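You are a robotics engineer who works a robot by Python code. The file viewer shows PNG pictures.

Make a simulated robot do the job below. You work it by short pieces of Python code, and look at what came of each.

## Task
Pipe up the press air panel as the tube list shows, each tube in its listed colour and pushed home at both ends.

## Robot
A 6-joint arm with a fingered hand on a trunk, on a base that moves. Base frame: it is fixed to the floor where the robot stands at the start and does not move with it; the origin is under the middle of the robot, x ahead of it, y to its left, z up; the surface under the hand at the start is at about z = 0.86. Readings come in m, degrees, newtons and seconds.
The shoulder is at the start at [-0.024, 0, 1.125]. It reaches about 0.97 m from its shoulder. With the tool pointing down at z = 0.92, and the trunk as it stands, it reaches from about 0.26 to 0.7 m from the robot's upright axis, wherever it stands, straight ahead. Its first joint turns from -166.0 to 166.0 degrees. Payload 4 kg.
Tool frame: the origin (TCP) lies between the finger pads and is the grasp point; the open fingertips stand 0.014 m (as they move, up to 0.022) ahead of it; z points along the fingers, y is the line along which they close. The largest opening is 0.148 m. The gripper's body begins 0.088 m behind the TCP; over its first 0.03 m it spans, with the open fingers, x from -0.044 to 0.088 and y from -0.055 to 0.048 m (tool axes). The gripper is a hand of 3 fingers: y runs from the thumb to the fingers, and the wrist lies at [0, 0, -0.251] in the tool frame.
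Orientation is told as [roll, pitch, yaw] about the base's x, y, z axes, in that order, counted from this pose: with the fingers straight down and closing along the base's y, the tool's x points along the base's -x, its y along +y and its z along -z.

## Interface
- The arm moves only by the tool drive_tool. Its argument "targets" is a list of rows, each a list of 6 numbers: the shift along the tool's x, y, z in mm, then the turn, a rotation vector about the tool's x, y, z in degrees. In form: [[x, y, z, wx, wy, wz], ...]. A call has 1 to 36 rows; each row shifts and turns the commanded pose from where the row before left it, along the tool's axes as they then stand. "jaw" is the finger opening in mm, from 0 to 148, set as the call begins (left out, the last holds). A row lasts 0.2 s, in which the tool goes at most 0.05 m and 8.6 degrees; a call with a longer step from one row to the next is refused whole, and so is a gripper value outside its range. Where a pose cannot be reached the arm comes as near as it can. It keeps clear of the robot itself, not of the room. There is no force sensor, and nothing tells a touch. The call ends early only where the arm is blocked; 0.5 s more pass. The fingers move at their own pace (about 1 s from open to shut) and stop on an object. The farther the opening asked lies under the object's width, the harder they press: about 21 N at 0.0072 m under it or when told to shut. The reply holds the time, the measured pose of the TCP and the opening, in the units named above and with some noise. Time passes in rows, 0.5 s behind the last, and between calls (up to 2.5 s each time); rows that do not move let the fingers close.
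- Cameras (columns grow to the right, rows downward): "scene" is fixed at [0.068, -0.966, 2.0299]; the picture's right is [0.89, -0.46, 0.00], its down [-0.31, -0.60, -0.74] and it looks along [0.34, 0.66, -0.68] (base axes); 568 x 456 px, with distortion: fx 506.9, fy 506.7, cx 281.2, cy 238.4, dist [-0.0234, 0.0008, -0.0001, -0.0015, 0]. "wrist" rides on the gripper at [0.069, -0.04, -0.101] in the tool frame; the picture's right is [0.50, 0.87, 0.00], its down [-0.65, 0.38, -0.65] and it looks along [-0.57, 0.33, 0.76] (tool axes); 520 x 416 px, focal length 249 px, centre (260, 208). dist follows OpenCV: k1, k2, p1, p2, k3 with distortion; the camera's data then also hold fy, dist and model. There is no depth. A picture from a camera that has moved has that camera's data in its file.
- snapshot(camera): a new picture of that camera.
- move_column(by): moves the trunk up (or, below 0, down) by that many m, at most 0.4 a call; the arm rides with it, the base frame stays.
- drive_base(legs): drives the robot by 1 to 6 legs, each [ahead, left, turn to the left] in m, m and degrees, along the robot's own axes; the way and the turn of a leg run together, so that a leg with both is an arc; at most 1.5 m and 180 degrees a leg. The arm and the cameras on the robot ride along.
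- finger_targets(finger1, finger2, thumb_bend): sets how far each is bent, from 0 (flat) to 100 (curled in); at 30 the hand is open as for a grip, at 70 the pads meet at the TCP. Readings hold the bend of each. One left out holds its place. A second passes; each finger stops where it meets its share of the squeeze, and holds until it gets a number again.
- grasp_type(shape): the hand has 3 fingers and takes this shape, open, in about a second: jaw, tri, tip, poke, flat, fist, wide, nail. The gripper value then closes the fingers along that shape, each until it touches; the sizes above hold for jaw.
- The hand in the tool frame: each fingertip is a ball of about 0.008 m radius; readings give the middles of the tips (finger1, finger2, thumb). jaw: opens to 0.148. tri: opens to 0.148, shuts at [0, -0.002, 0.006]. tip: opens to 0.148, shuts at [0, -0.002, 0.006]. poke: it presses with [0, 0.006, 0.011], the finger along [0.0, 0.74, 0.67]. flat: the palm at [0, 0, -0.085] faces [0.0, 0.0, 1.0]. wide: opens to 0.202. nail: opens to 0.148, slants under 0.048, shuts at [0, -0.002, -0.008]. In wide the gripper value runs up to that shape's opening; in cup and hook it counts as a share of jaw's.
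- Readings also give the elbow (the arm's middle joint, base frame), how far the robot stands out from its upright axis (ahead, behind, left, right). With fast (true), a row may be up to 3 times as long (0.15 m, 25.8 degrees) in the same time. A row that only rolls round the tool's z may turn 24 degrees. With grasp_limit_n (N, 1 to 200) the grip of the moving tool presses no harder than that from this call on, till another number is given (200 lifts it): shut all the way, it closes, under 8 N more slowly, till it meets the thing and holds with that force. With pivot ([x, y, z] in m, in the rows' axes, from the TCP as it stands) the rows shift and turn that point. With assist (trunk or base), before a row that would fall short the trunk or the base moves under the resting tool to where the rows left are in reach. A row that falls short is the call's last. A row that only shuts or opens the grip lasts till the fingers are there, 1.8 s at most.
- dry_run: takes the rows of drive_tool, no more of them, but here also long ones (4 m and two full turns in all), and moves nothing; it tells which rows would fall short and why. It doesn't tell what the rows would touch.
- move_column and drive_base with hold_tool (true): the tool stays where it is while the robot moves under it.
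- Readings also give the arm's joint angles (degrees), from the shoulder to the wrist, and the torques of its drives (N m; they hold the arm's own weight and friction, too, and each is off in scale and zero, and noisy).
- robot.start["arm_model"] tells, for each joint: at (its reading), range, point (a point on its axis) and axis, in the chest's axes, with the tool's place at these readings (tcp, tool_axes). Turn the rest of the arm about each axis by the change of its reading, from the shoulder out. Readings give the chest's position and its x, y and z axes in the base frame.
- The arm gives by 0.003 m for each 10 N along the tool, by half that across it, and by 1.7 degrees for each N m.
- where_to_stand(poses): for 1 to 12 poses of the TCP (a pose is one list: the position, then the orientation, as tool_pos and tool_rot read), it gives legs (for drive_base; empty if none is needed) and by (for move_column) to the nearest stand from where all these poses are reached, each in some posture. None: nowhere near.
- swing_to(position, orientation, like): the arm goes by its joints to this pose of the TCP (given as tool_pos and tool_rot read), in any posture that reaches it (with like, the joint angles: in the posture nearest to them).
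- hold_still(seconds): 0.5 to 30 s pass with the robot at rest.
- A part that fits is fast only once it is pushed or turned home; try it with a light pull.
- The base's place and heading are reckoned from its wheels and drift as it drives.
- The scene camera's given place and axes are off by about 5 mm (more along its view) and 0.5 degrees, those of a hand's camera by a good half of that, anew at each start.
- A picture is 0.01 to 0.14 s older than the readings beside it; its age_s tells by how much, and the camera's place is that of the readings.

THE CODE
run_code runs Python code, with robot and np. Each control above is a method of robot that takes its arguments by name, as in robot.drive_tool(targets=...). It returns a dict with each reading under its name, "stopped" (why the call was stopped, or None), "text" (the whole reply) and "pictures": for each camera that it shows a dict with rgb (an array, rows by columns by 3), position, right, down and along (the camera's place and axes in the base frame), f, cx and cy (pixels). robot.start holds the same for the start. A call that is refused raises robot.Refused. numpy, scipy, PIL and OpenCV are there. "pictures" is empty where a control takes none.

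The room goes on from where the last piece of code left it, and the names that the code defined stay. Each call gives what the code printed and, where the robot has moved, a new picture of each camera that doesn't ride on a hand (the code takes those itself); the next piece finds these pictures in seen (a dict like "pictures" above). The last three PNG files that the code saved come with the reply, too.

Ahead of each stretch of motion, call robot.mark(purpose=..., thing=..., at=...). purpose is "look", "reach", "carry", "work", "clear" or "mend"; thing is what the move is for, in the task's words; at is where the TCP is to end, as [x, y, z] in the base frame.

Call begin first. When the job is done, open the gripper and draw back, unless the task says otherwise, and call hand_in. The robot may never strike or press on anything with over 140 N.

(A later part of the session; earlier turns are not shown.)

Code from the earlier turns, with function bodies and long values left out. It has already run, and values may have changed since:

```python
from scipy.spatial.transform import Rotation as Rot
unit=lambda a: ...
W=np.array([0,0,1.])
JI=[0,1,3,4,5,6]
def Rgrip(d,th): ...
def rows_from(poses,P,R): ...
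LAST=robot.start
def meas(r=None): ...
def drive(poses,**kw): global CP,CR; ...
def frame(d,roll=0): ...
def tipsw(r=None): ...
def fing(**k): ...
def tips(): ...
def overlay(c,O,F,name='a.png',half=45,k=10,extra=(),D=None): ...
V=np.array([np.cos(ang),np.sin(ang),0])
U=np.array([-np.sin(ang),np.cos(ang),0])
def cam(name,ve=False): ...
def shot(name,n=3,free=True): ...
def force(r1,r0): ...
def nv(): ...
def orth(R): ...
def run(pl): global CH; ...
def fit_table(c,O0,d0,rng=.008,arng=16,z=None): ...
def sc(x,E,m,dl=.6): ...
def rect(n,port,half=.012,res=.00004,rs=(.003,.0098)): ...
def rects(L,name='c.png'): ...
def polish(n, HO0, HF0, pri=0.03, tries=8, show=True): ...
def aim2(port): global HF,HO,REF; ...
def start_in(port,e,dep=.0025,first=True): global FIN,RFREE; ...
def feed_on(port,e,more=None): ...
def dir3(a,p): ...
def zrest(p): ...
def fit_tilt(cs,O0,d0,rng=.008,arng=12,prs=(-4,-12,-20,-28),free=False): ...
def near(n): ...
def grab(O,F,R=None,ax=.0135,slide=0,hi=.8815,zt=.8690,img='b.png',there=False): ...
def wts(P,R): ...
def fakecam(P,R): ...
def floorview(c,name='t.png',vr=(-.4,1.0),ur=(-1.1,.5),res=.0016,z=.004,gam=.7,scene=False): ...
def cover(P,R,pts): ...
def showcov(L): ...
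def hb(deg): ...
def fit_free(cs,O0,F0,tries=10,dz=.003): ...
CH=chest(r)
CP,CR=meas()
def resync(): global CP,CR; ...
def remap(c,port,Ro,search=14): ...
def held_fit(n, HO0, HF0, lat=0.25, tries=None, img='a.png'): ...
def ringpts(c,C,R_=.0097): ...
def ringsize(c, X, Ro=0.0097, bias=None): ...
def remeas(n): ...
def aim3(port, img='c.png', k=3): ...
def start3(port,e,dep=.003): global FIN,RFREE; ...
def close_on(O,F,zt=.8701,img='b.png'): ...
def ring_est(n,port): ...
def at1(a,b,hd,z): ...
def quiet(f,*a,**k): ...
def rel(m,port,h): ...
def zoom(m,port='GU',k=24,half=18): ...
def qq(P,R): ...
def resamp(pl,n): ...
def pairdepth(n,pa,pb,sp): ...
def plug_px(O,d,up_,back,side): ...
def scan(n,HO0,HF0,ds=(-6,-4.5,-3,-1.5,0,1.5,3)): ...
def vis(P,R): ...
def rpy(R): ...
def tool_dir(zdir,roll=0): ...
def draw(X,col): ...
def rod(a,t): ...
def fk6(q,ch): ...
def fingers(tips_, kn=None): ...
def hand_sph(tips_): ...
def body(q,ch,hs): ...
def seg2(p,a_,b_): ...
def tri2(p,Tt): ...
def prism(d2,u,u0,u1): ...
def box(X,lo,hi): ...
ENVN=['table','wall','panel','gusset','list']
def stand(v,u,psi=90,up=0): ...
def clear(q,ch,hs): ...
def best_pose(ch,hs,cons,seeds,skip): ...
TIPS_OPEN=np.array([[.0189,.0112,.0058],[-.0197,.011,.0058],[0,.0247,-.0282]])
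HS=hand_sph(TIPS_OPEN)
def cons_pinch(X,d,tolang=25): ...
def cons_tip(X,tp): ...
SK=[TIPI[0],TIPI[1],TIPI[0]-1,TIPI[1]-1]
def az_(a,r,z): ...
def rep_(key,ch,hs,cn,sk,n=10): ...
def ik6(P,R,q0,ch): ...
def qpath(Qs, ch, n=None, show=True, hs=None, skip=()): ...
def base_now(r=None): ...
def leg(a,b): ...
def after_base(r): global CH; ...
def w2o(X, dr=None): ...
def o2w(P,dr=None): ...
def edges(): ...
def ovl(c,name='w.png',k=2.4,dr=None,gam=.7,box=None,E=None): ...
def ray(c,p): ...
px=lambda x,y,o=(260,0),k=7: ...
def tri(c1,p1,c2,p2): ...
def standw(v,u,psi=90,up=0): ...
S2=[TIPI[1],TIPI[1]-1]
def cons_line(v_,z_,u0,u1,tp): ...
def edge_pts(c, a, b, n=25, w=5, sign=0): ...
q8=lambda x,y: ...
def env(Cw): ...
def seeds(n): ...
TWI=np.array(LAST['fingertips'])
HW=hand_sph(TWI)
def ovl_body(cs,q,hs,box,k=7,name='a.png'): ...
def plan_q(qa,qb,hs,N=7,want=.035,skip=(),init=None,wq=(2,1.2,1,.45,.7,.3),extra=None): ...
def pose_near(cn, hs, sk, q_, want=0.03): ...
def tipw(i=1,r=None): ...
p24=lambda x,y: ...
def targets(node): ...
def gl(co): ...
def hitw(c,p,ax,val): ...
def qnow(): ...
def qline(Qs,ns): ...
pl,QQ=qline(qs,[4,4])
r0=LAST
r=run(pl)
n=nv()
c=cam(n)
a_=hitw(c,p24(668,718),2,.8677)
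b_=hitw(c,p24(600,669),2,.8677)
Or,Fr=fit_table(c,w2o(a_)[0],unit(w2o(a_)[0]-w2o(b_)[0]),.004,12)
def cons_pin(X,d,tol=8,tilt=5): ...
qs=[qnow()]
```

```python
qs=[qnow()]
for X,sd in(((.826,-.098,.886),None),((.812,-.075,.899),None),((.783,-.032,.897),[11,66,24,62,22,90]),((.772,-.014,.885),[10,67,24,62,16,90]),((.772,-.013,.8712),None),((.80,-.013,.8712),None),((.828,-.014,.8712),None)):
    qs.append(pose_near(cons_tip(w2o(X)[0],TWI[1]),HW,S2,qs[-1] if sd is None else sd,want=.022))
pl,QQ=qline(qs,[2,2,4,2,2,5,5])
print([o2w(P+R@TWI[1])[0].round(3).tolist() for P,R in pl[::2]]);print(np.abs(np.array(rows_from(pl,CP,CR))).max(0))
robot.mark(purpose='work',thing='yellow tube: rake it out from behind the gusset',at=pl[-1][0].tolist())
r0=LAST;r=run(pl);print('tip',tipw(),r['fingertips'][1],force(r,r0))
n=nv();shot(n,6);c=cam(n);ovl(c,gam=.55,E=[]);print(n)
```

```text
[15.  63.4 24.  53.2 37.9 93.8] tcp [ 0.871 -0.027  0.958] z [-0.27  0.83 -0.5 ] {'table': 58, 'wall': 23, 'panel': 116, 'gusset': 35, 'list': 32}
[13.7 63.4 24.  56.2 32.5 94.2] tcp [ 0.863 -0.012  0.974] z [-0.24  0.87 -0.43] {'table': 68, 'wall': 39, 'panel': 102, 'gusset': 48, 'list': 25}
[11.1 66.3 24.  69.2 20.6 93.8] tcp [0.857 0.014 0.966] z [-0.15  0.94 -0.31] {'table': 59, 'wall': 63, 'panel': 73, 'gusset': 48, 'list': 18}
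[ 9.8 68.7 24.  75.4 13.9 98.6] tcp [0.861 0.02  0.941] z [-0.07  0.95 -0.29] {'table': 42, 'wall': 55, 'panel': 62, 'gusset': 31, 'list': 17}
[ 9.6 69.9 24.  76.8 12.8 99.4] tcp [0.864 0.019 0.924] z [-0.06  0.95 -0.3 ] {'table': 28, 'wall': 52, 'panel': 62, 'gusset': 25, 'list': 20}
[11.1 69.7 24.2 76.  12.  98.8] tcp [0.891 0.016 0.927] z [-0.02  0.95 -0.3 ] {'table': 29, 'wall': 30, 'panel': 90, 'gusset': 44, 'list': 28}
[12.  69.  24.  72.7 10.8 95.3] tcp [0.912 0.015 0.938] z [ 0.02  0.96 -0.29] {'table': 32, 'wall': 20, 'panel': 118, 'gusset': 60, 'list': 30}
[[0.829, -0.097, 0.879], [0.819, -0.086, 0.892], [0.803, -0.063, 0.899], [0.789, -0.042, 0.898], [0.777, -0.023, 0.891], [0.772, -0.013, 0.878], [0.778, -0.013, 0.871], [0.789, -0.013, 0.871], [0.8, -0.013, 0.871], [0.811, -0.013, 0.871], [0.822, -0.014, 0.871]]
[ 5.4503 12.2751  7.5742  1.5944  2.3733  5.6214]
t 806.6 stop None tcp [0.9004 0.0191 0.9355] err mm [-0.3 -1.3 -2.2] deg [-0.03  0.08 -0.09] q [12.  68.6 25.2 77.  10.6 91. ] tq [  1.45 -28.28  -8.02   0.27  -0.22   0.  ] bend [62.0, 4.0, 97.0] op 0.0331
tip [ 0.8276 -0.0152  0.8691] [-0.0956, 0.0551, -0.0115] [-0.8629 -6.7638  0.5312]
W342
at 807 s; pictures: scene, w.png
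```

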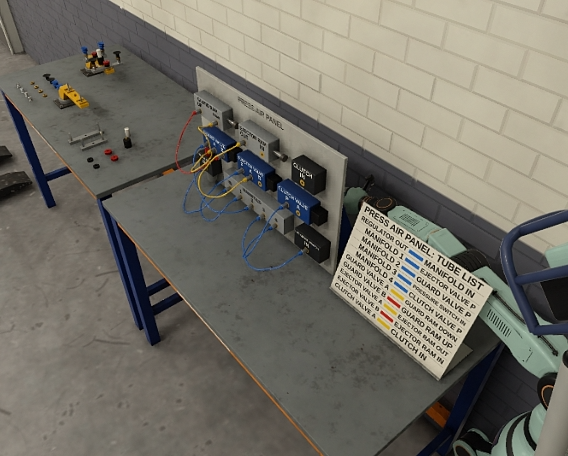

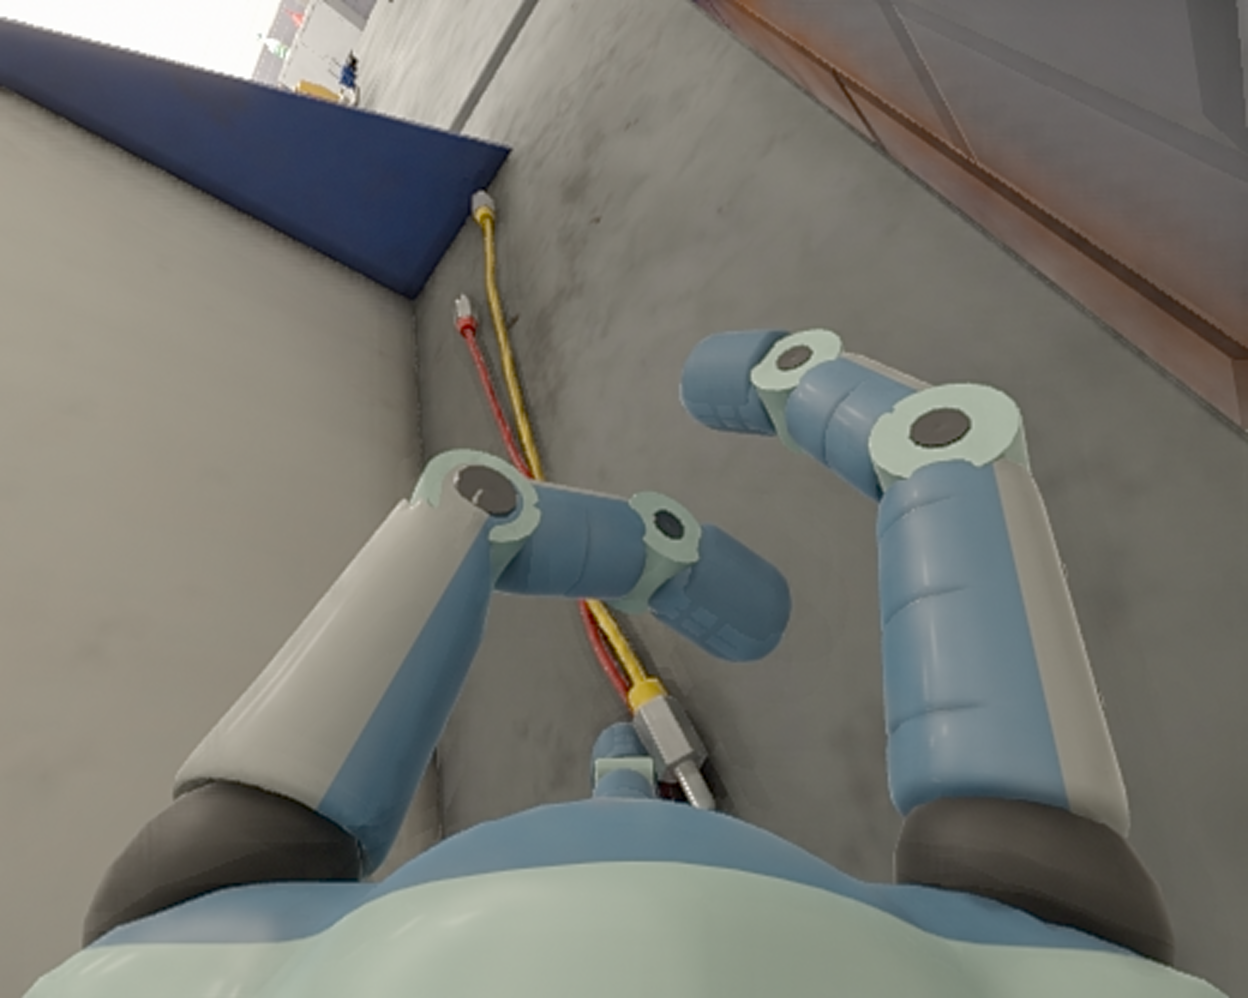

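```python
qs=[qnow()]
for X,sd in(((.822,-.018,.888),None),((.818,-.06,.912),[13,64,24,55,24,95]),((.815,-.115,.925),[14,59,28,45,40,110])):
    qs.append(pose_near(cons_tip(w2o(X)[0],TWI[1]),HW,S2,qs[-1] if sd is None else sd,want=.022))
pl,QQ=qline(qs,[3,3,4]);print(np.abs(np.array(rows_from(pl,CP,CR))).max(0),[int(clear(q,CH,HW)[0][:,1:].min()*1000) for q in QQ])
robot.mark(purpose='reach',thing='red tube plug',at=w2o((.86,-.09,.875))[0].tolist())
r=run(pl)
r=fing(finger2=62)
n=nv();shot(n,6);c=cam(n);ovl(c,gam=.55,E=[]);print(n,robot.dry_run(targets=[[0,0,0,0,0,0]])['text'])
```

```text
[12.2 67.3 24.9 72.3 13.3 95.4] tcp [0.905 0.014 0.954] z [-0.01  0.96 -0.29] {'table': 48, 'wall': 23, 'panel': 112, 'gusset': 66, 'list': 28}
[13.2 62.6 24.5 55.6 27.8 95.9] tcp [ 0.873 -0.004  0.99 ] z [-0.17  0.9  -0.39] {'table': 80, 'wall': 45, 'panel': 108, 'gusset': 62, 'list': 20}
[ 15.2  58.9  26.5  45.4  41.1 110.2] tcp [ 0.874 -0.042  0.984] z [-0.25  0.79 -0.56] {'table': 96, 'wall': 23, 'panel': 105, 'gusset': 23, 'list': 20}
[10.1166 15.5096 10.0142  2.43    3.8876  5.57  ] [20, 21, 22, 25, 22, 20, 20, 20, 19, 19]
t 809.3 stop None tcp [ 0.8638 -0.0381  0.9852] err mm [ 0.4 -1.3  1.3] deg [0.03 0.22 0.1 ] q [ 15.4  58.7  27.1  46.1  41.1 109.5] tq [  1.4  -28.29  -7.71   0.56  -0.5    0.01] bend [62.0, 4.0, 96.0] op 0.0331
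t 810.6 stop None tcp [ 0.8638 -0.0381  0.9848] err mm [ 0.4 -1.3  0.9] deg [0.03 0.22 0.2 ] q [ 15.4  58.7  26.9  46.1  41.2 109.6] tq [  1.34 -28.2   -8.08   0.53  -0.46   0.08] bend [62.0, 41.0, 97.0] op 0.0339
tips [[-11.0, 20.0, 6.5], [-31.3, -51.9, 10.9], [-24.0, -0.1, -37.1]] world [[0.8842, -0.029, 0.9768], [0.8287, -0.0655, 0.9422], [0.8831, -0.0778, 0.9862]]
W343 every row is in reach
fingertips at the last pose, as now bent (base frame): [[0.871, 0.157, 0.976], [0.824, 0.11, 0.941], [0.88, 0.11, 0.985]]
at 811 s; pictures: scene, w.png
```

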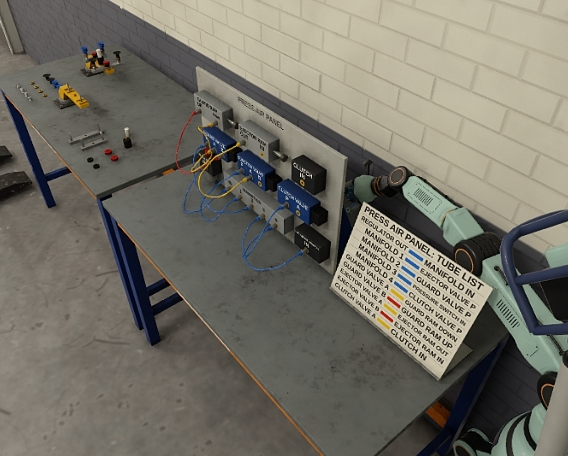

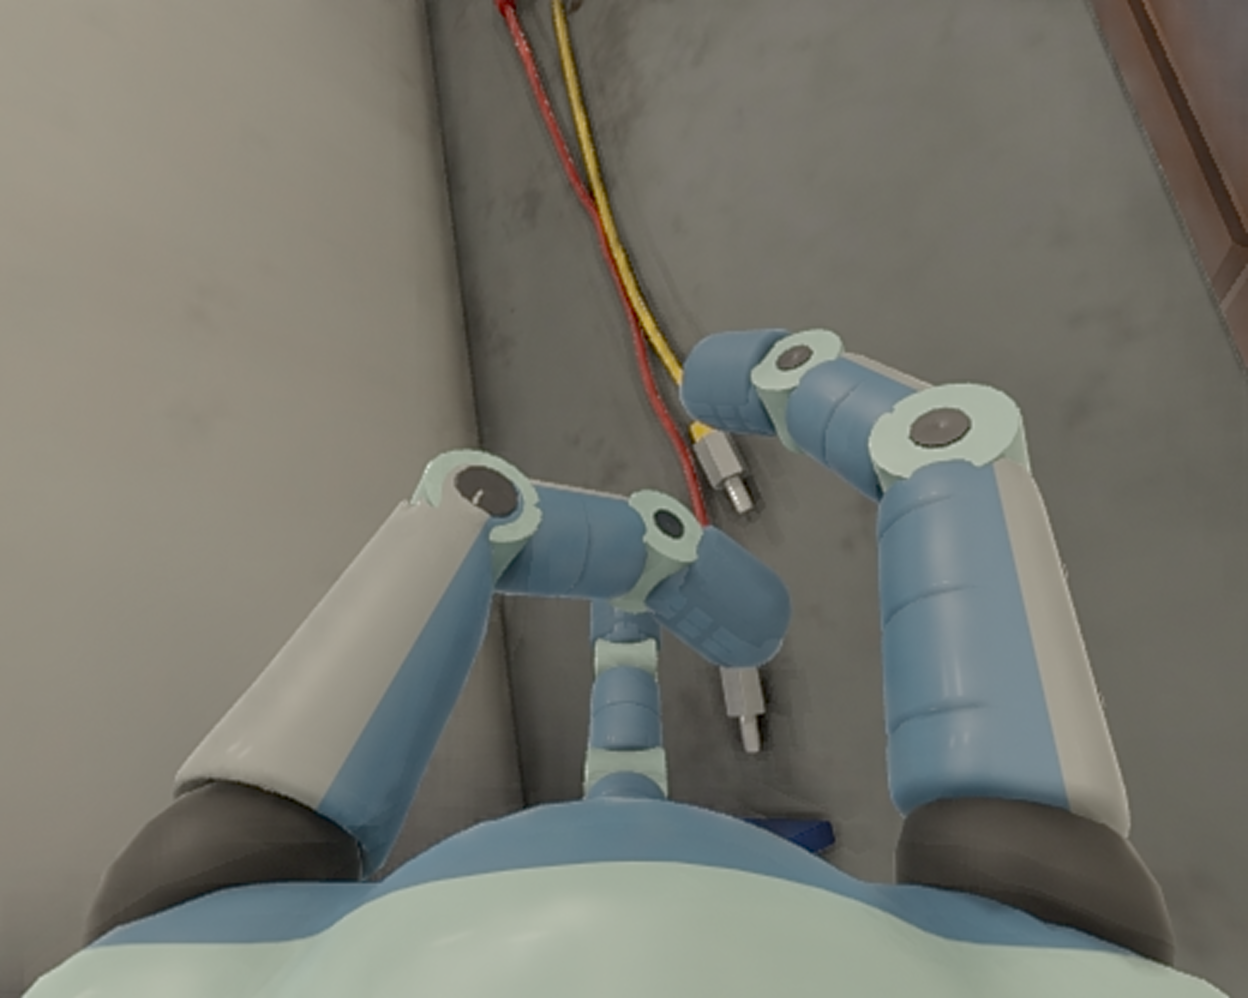

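```python
a_=hitw(c,p24(747,713),2,.8677);b_=hitw(c,p24(739,660),2,.8677);print(a_,b_)
Or,Fr=fit_table(c,w2o(a_)[0],unit(w2o(a_)[0]-w2o(b_)[0]),.003,8);overlay(c,Or,Fr,k=6);print(o2w(Or))
a_=hitw(c,p24(730,478),2,.8677);b_=hitw(c,p24(700,425),2,.8677);print(a_,b_)
Oy,Fy=fit_table(c,w2o(a_)[0],unit(w2o(a_)[0]-w2o(b_)[0]),.003,8);overlay(c,Oy,Fy,'b.png',k=6);print(o2w(Oy))
print('gusset toe',hitw(c,p24(832,823),2,.86).round(4),hitw(c,p24(834,840),2,.86).round(4))
print('red tube',[hitw(c,p24(*p),2,.8625).round(3)[:2] for p in((704,520),(692,465),(668,425),(645,370))])
for tol in(10,25,35):
    print(tol)
    qR=pose_near(cons_pin(Or-.013*Fr[:,0]+.001*W,Fr[:,0],tol,8),HS,SK,[13,65,25,35,55,125],want=.02)
    qY=pose_near(cons_pin(Oy-.013*Fy[:,0]+.001*W,Fy[:,0],tol,8),HS,SK,[11,67,25,35,35,135],want=.02)
```

```text
[ 0.832  -0.1175  0.8677] [ 0.8333 -0.0976  0.8677]
plug [ 0.8225 -0.1131  0.8677] dir -90.3 roll 30.9 score 6.12
[[ 0.8317 -0.1174  0.8677]]
[ 0.8458 -0.0267  0.8677] [ 0.8377 -0.0008  0.8677]
plug [ 0.8357 -0.0235  0.8677] dir -74.1 roll -2.8 score 8.44
[[ 0.8463 -0.0279  0.8677]]
gusset toe [ 0.8527 -0.1588  0.86  ] [ 0.852  -0.1645  0.86  ]
red tube [array([ 0.828, -0.039]), array([ 0.828, -0.015]), array([0.82 , 0.006]), array([0.814, 0.036])]
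10
[ 10.6  62.6  24.   22.6  56.3 154.6] tcp [ 0.833 -0.098  0.879] z [-0.21  0.5  -0.84] {'table': 19, 'wall': 68, 'panel': 84, 'gusset': -11, 'list': 6}
[  9.4  67.9  24.   35.4  27.4 138.9] tcp [ 0.843 -0.014  0.881] z [-0.12  0.81 -0.57] {'table': 9, 'wall': 67, 'panel': 91, 'gusset': 12, 'list': 13}
25
[ 13.7  64.1  24.   36.5  58.  131.9] tcp [ 0.832 -0.099  0.88 ] z [-0.36  0.52 -0.77] {'table': 15, 'wall': 34, 'panel': 97, 'gusset': -13, 'list': 27}
[  9.4  67.9  24.   35.4  27.4 138.9] tcp [ 0.843 -0.014  0.881] z [-0.12  0.81 -0.57] {'table': 9, 'wall': 67, 'panel': 91, 'gusset': 12, 'list': 13}
35
[ 14.4  64.5  24.   39.6  58.5 127.5] tcp [ 0.832 -0.099  0.88 ] z [-0.4   0.52 -0.75] {'table': 14, 'wall': 27, 'panel': 99, 'gusset': -15, 'list': 32}
[  9.4  67.9  24.   35.4  27.4 138.9] tcp [ 0.843 -0.014  0.881] z [-0.12  0.81 -0.57] {'table': 9, 'wall': 67, 'panel': 91, 'gusset': 12, 'list': 13}
at 811 s; pictures: a.png, b.png
```

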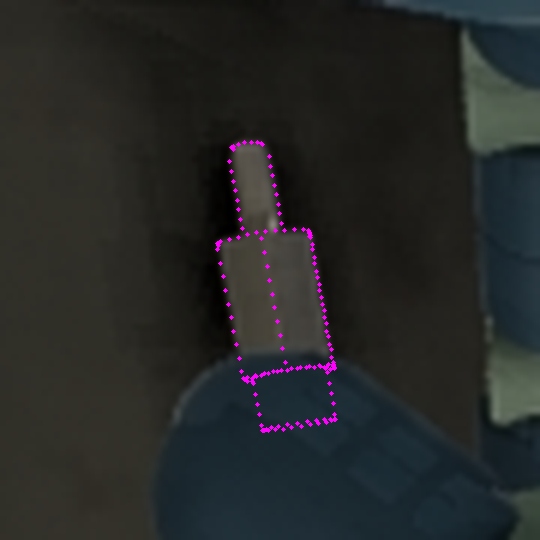

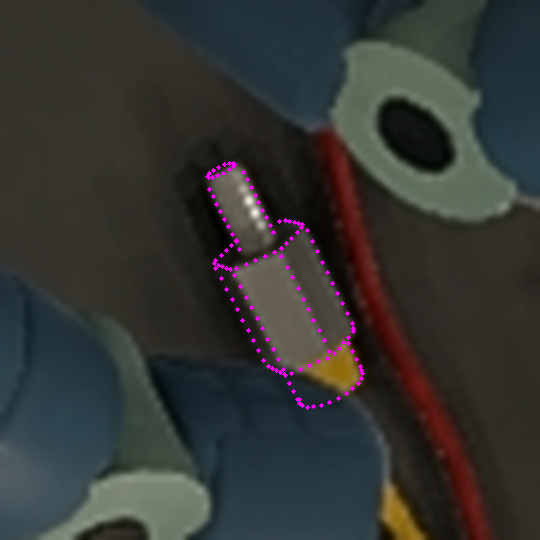

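```python
def chk(pl,hs=None,q=None,sk=None,every=2):
    q=qnow() if q is None else q;hs=hs or HS;out=[]
    for i,(P,R) in enumerate(pl):
        q,e=ik6(P,R,q,CH);D=clear(q,CH,hs)[0].copy();D[SK if sk is None else sk,0]=1;out.append(q)
        if i%every==0 or i==len(pl)-1: print(np.round(q).astype(int),o2w(P)[0].round(3),'%.0e'%e if e>1e-3 else '',np.round(D.min(0)*1000).astype(int))
    return np.array(out)
MID=TIPS_OPEN[:2].mean(0)
def rpinch(O,F,th,dyaw=0,al=-.013,z=.8695):
    d=Rot.from_rotvec(W*np.radians(dyaw)).apply(-unit(F[:,0]*[1,1,0]));R=Rgrip(d,th);X=O+al*F[:,0];X=np.r_[X[:2],z];return X-R@MID,R
print(ENVN)
for th in(48,52,56):
    for dy in(0,-6): print(th,dy,end=' ');chk([rpinch(Oy,Fy,th,dy)],q=[10,67,25,40,30,130])
```

```text
['table', 'wall', 'panel', 'gusset', 'list']
48 0 [ 10  73  12  31  37 140] [ 0.843 -0.012  0.882] 1e-01 [10 69 93 15 20]
48 -6 [  9  73  12  23  36 150] [ 0.843 -0.012  0.882] 7e-02 [11 71 90 12 14]
52 0 [ 11  73  12  35  36 136] [ 0.843 -0.013  0.882] 5e-02 [10 66 95 16 22]
52 -6 [  9  73  12  27  35 147] [ 0.843 -0.013  0.882] 3e-02 [11 68 91 14 16]
56 0 [ 11  74  12  41  36 132] [ 0.843 -0.014  0.882] 2e-02 [ 9 62 97 18 25]
56 -6 [ 10  68  24  39  28 135] [ 0.843 -0.014  0.882]  [ 9 65 92 13 15]
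at 811 s; pictures: none, as the robot has not moved
```

```python
Pp,Rp=rpinch(Oy,Fy,58,-4);dh=-unit(Fy[:,0]*[1,1,0])
qe=ik6(Pp+.02*W-.004*dh,Rp,[10,66,28,40,28,135],CH)[0];print(qe.round(1))
pl,QQ=qpath([qnow(),qe],CH,n=9,hs=HS,skip=SK)
robot.mark(purpose='reach',thing='yellow tube plug behind the panel',at=Pp.tolist())
r=run(pl);print(r['fingertips'])
n=nv();shot(n,8);c=cam(n);ovl(c,gam=.55,E=[]);print(n)
Oy,Fy=fit_table(c,Oy,Fy[:,0],.004,8);overlay(c,Oy,Fy,'a.png',k=8);print('tips rel',np.round((tipsw()-Oy)@frame(unit(Fy[:,0]*[1,1,0]))*1000,1).tolist())
```

```text
[ 10.7  63.7  31.1  49.   26.4 123.8]
[ 15  59  27  46  40 111] [ 0.861 -0.034  0.978] clear {'table': 97, 'wall': 26, 'panel': 136, 'gusset': 58, 'list': 19}
[ 14  60  28  46  37 114] [ 0.854 -0.028  0.96 ] clear {'table': 81, 'wall': 37, 'panel': 126, 'gusset': 52, 'list': 17}
[ 13  62  29  47  33 118] [ 0.846 -0.021  0.938] clear {'table': 61, 'wall': 51, 'panel': 114, 'gusset': 37, 'list': 14}
[ 11  63  30  48  29 121] [ 0.838 -0.016  0.917] clear {'table': 41, 'wall': 58, 'panel': 103, 'gusset': 24, 'list': 11}
[ 11  64  31  49  26 124] [ 0.833 -0.014  0.902] clear {'table': 28, 'wall': 62, 'panel': 95, 'gusset': 17, 'list': 9}
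[ 11  64  31  49  26 124] [ 0.833 -0.014  0.902] clear {'table': 28, 'wall': 62, 'panel': 95, 'gusset': 17, 'list': 9}
rows 9 max step 12.5 2.7
t 812.9 stop None tcp [ 0.8357 -0.0134  0.9026] err mm [2.3 0.4 0.6] deg [0.08 0.12 0.06] q [ 10.8  64.   30.6  49.1  26.8 123.8] tq [  0.93 -28.53  -7.9    0.36  -0.44   0.11] bend [62.0, 62.0, 96.0] op 0.028
[[0.02, 0.011, 0.0065], [-0.0204, 0.0106, 0.0056], [-0.001, 0.0247, -0.0299]]
W344
plug [ 0.8362 -0.0236  0.8677] dir -74.4 roll -2.0 score 7.77
tips rel [[-8.4, 22.2, 22.1], [-10.5, -18.1, 23.0], [28.3, -1.2, 29.7]]
at 813 s; pictures: scene, w.png, a.png
```

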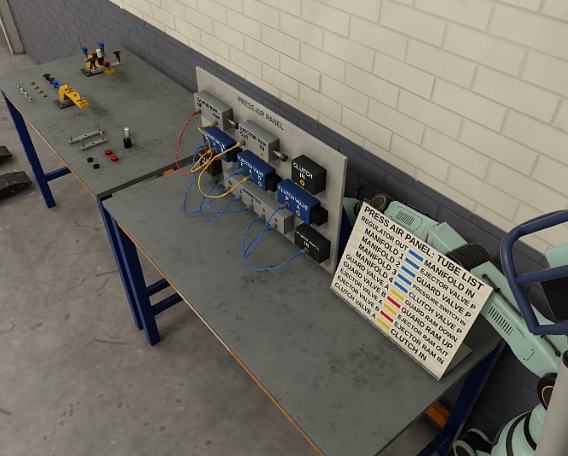

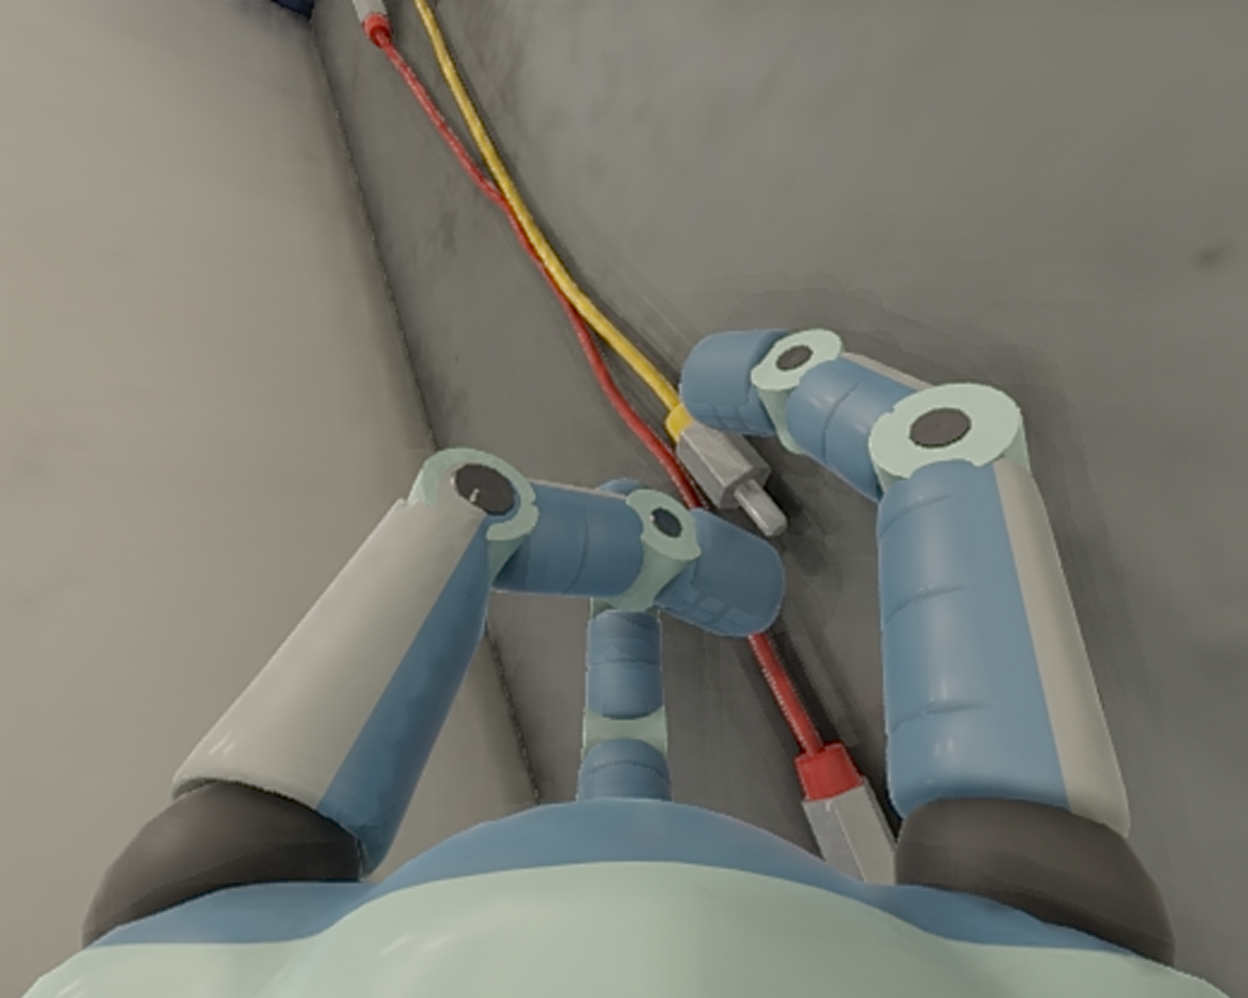

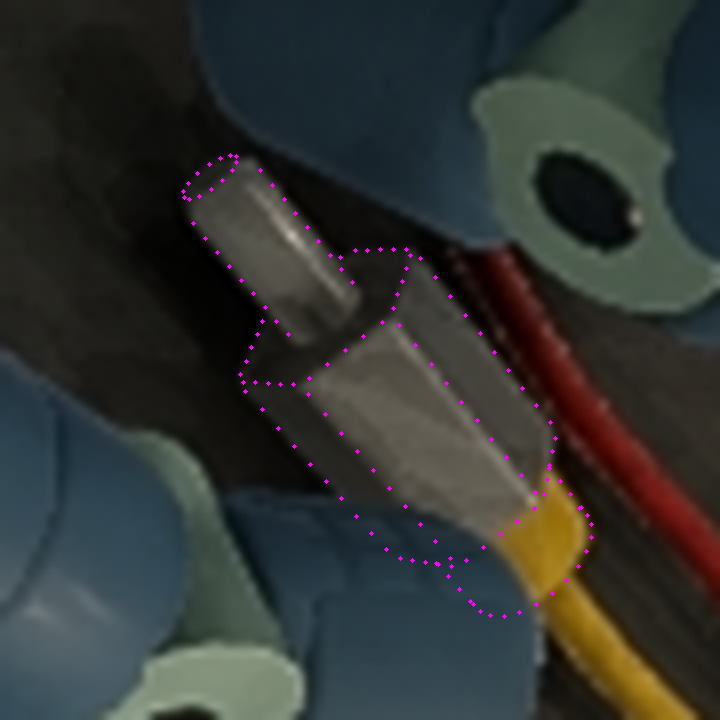

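```python
Fd=frame(unit(Fy[:,0]*[1,1,0]));rel_=(tipsw()[:2].mean(0)-Oy)@Fd;dl=Fd@(np.array([-.0135,.0005,.0018])-rel_);print(np.round(rel_*1000,1))
hz=dl*[1,1,0];vz=dl*[0,0,1]
pl=[(CP+a*hz+b*vz,CR) for a,b in((.4,.15),(.8,.45),(1,.75),(1,.93),(1,1))];chk(pl[-1:])
r0=LAST;r=run(pl);print(force(r,r0));print('tips rel',np.round((tipsw()-Oy)@Fd*1000,1).tolist())
n=nv();shot(n,6,free=False);c=cam(n);ovl(c,gam=.55,E=[],k=5,box=(200,110,400,290));print(n)
O4,F4=fit_free(c,Oy,Fy,tries=8);overlay(c,O4,F4,'a.png');print('tips rel',np.round((tipsw()[:2]-O4)@Fd*1000,1).tolist())
```

```text
[-9.5  2.  22.5]
[ 10  67  28  49  26 124] [ 0.842 -0.015  0.881]  [ 7 64 93 12 16]
t 814.2 stop None tcp [ 0.8327 -0.0119  0.8812] err mm [ 1.8 -1.6 -0. ] deg [0.06 0.22 0.06] q [ 10.5  66.6  28.4  49.5  26.3 123.4] tq [  1.4  -27.72  -7.76   0.31  -0.41   0.04] bend [62.0, 62.0, 96.0] op 0.0279
[ 0.4113 -0.3894 -0.4541]
tips rel [[-10.7, 19.6, 0.7], [-11.8, -20.6, 1.9], [26.0, -3.7, 8.3]]
W345
6.64 [ 0.8371 -0.0243  0.868 ] centre z 0.8679 dir -73.8 pitch 0.5
6.63 [ 0.8368 -0.0241  0.8675] centre z 0.8675 dir -74.0 pitch 0.4
6.63 [ 0.8367 -0.024   0.8673] centre z 0.8673 dir -74.0 pitch 0.3
6.62 [ 0.8365 -0.0239  0.8671] centre z 0.8671 dir -74.2 pitch 0.1
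6.60 [ 0.8379 -0.0248  0.8691] centre z 0.8689 dir -73.4 pitch 1.4
tips rel [[-11.5, 18.9, 0.4], [-12.7, -21.3, 1.6]]
at 815 s; pictures: scene, w.png, a.png
```

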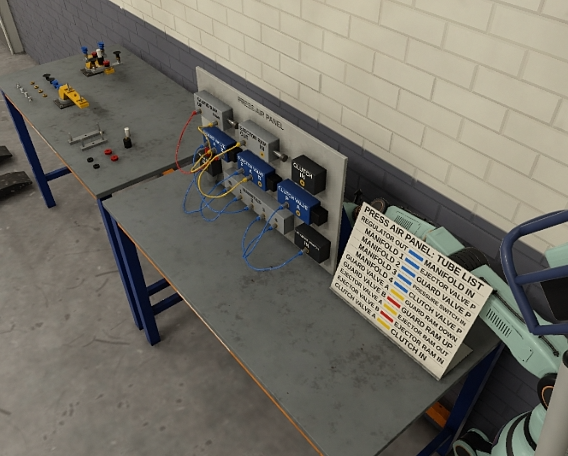

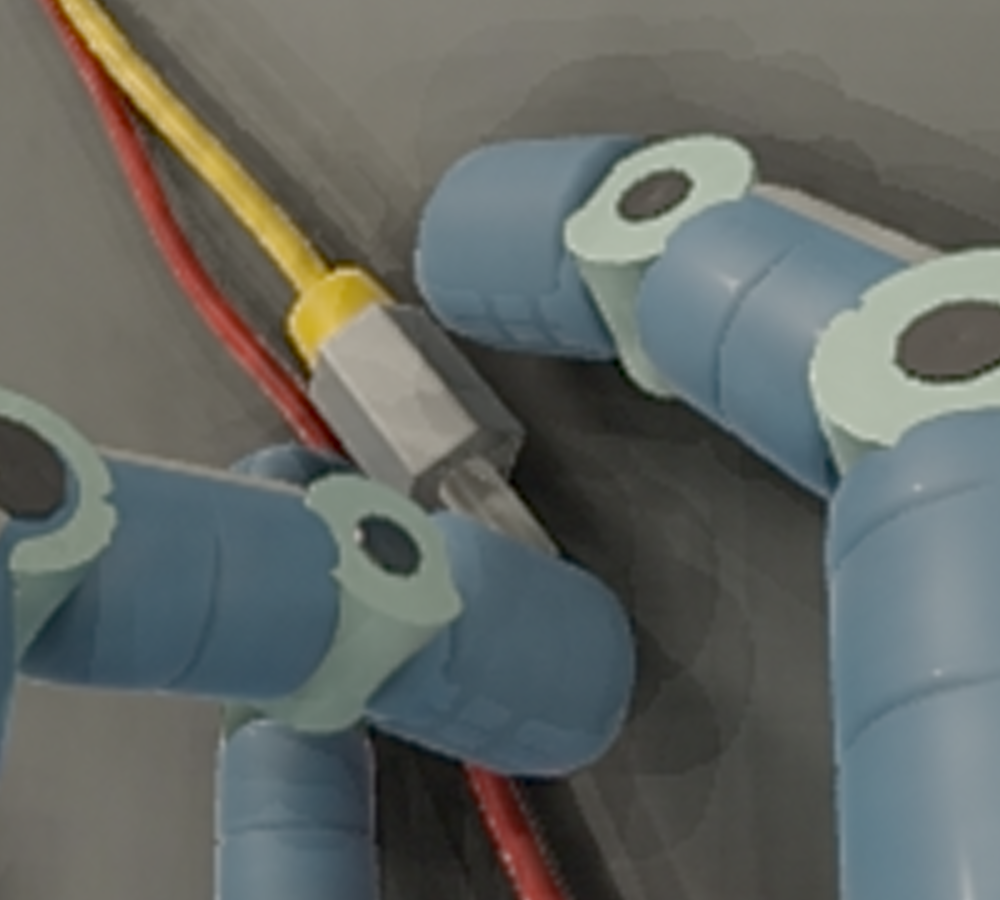

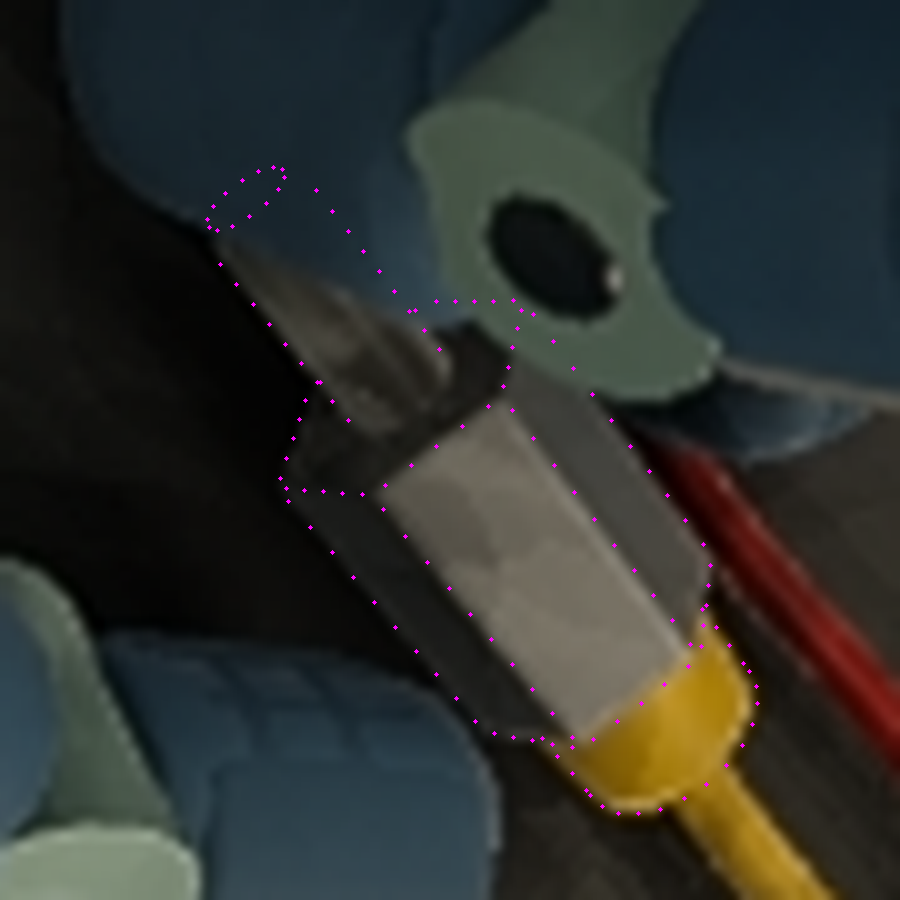

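```python
z1=meas()[0][2];fing(finger1=65,finger2=65)
zm=np.mean([z1,meas()[0][2]]);t=np.mean(LAST['fingertips'][:2],0);z=zm+(CR@t)[2];dz=min(0,max(-.003,.8682-z));print(z,dz)
if dz<-.0004: drive([(CP+.65*dz*W,CR),(CP+dz*W,CR)]);print('settled',np.round((tipsw()[:2]-O4)@Fd*1000,1).tolist())
r=fing(finger1=68,finger2=68);t=np.array(r['fingertips']);print('tip distance',np.linalg.norm(t[0]-t[1]))
n=nv();shot(n,6,free=False);c=cam(n);ovl(c,gam=.55,E=[],k=5,box=(200,110,400,290));print(n)
O5,F5=fit_free(c,O4-.003*Fd[:,0],F4,tries=8);overlay(c,O5,F5,'a.png');print('tips rel',np.round((tipsw()[:2]-O5)@frame(F5[:,0])*1000,1).tolist())
```

```text
t 815.5 stop None tcp [ 0.8329 -0.0119  0.8809] err mm [ 2.  -1.5 -0.3] deg [0.08 0.12 0.06] q [ 10.5  66.6  28.4  49.4  26.3 123.5] tq [  0.78 -28.54  -8.11   0.42  -0.47   0.07] bend [65.0, 65.0, 96.0] op 0.027
tips [[-8.7, 15.0, 6.1], [-8.4, -15.0, 4.8], [-24.9, 0.0, -29.0]] world [[0.8474, -0.0082, 0.8703], [0.8183, -0.0153, 0.8713], [0.8407, -0.0488, 0.8751]]
0.870911128739113 -0.0027111287391130556
t 816.4 stop None tcp [ 0.8321 -0.0109  0.8799] err mm [ 1.2 -0.5  1.4] deg [0.08 0.12 0.06] q [ 10.4  67.1  27.7  49.1  26.3 123.9] tq [  0.82 -26.51  -6.52   0.29  -0.23   0.02] bend [65.0, 66.0, 96.0] op 0.0271
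settled [[-13.9, 13.7, 1.3], [-16.8, -15.9, 2.4]]
t 817.8 stop None tcp [ 0.8321 -0.0104  0.8795] err mm [ 1.2 -0.   1. ] deg [0.1  0.02 0.06] q [ 10.4  67.2  27.5  49.   26.3 123.9] tq [  0.59 -25.67  -6.7    0.07   0.1    0.13] bend [65.0, 66.0, 96.0] op 0.028
tips [[-7.6, 14.9, 6.8], [-6.0, -13.6, 6.8], [-24.9, 0.0, -29.5]] world [[0.8463, -0.0056, 0.8695], [0.8183, -0.0106, 0.8708], [0.84, -0.0477, 0.8739]]
tip distance 0.028544876948412297
W346
6.24 [ 0.836  -0.0192  0.8683] centre z 0.8681 dir -74.2 pitch 1.6
6.22 [ 0.8369 -0.0198  0.8696] centre z 0.8692 dir -73.8 pitch 2.2
5.69 [ 0.8318 -0.0174  0.862 ] centre z 0.8635 dir -79.8 pitch -8.2
5.51 [ 0.8331 -0.0181  0.865 ] centre z 0.8644 dir -67.5 pitch 3.5
5.45 [ 0.8337 -0.0181  0.8661] centre z 0.8659 dir -68.9 pitch 0.8
tips rel [[-10.2, 13.7, 1.4], [-13.0, -14.7, 2.8]]
at 819 s; pictures: scene, w.png, a.png
```

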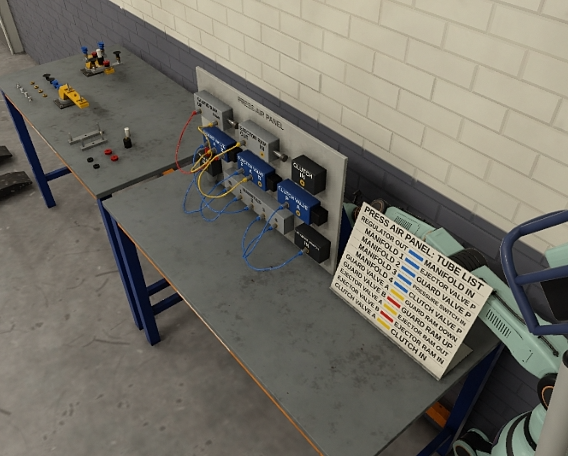

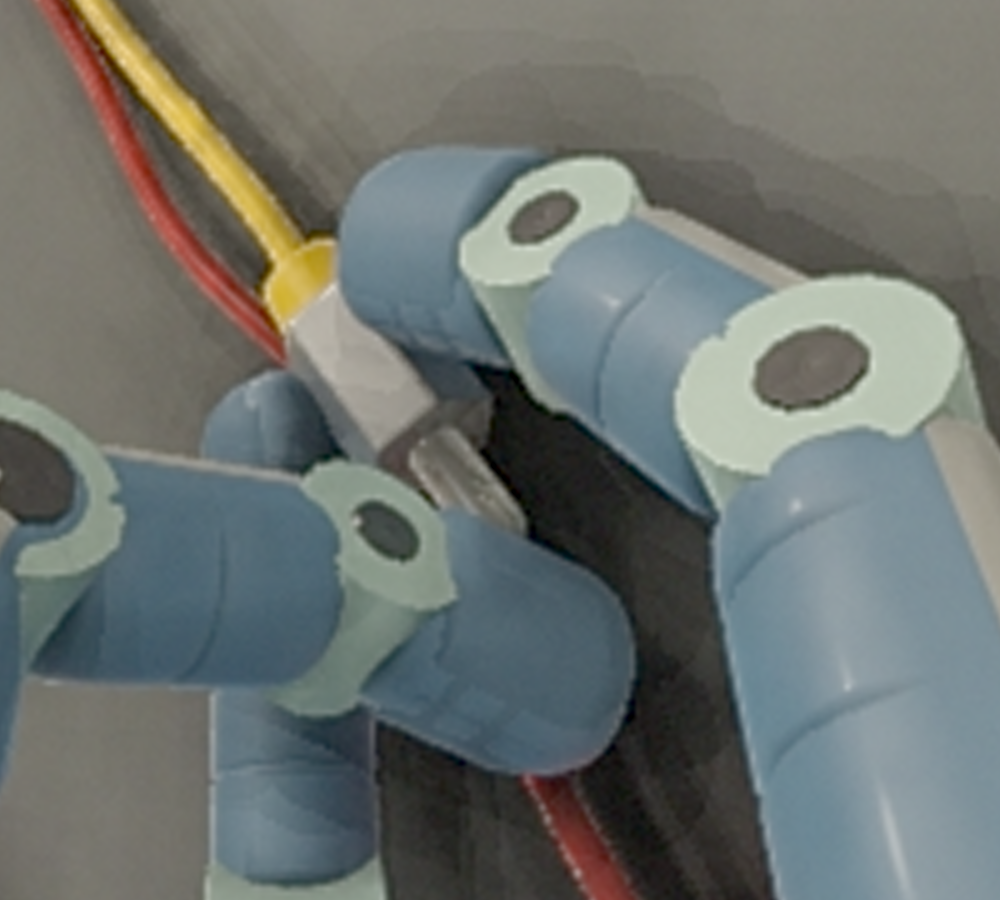

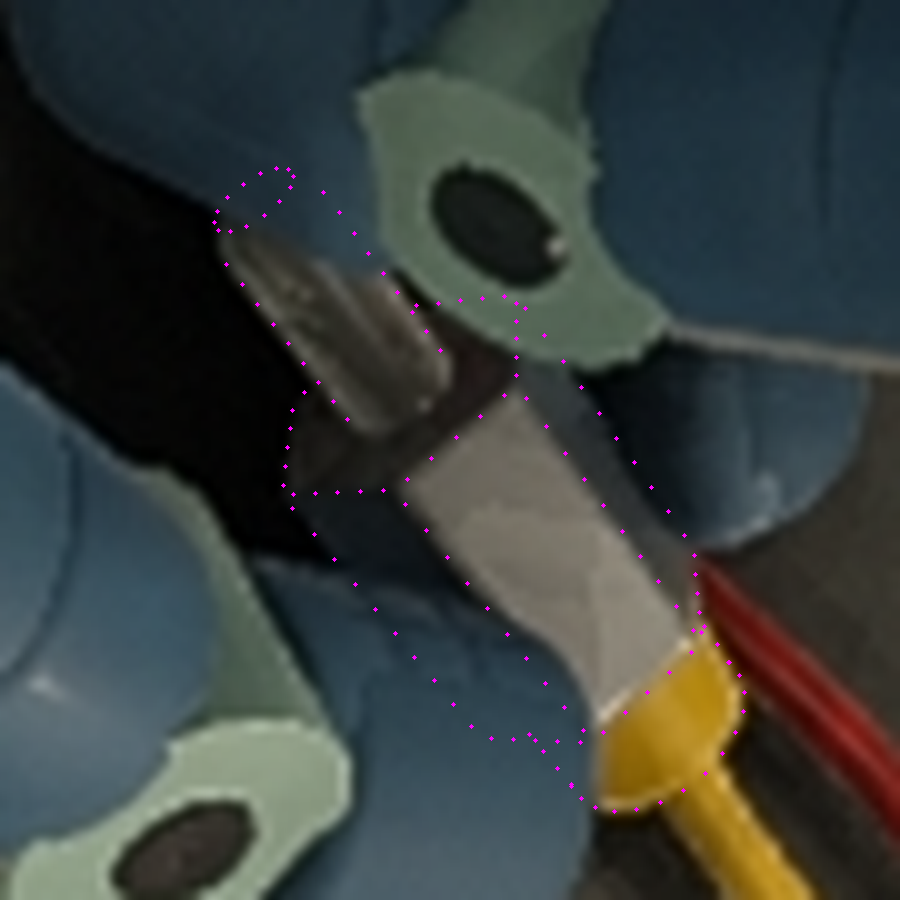

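```python
pl=[(CP+h*W+s*V-b*U,CR) for h,s,b in((.004,0,0),(.012,.001,.001),(.024,.005,.003),(.036,.011,.005),(.045,.016,.007))];chk(pl[-1:])
robot.mark(purpose='carry',thing='yellow tube, out from behind the panel to the front of the bench',at=w2o((.48,-.59,.88))[0].tolist())
Pm,Rm=meas();HO,HF=Rm.T@(O5-Pm),Rm.T@F5
r=run(pl);tips()
n=nv();shot(n,6,free=False);c=cam(n);ovl(c,gam=.55,E=[]);print(n);P,R=c['T']
O6,F6=fit_free(c,P+R@HO,R@HF,tries=8,dz=.0015);overlay(c,O6,F6,'a.png');print('tips rel',np.round((tipsw()[:2]-O6)@frame(F6[:,0])*1000,1).tolist())
```

```text
[ 12  62  31  48  28 125] [ 0.858 -0.022  0.924]  [ 50  49 108  30  11]
t 820.9 stop None tcp [ 0.8457 -0.0181  0.9228] err mm [-1.2 -0.7 -0.7] deg [0.   0.   0.16] q [ 11.9  62.   31.4  48.7  28.4 124.2] tq [  0.92 -27.72  -8.69   0.36  -0.39   0.17] bend [66.0, 64.0, 95.0] op 0.0293
tips [[-5.7, 13.5, 7.2], [-11.9, -11.8, 9.1], [-24.9, 0.0, -29.5]] world [[0.8582, -0.0122, 0.9142], [0.8338, -0.0191, 0.9079], [0.8536, -0.0554, 0.9173]]
W347
4.70 [ 0.8483 -0.0261  0.9103] centre z 0.9106 dir -70.7 pitch -1.9
4.69 [ 0.8525 -0.0267  0.9144] centre z 0.9112 dir -68.4 pitch 19.1
4.39 [ 0.8509 -0.0266  0.9135] centre z 0.9130 dir -71.1 pitch 2.5
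4.32 [ 0.8492 -0.0252  0.9107] centre z 0.9104 dir -73.6 pitch 2.1
4.32 [ 0.8498 -0.0264  0.9064] centre z 0.9069 dir -66.9 pitch -2.9
tips rel [[-9.9, 13.9, 3.6], [-11.3, -11.4, -2.7]]
at 821 s; pictures: scene, w.png, a.png
```

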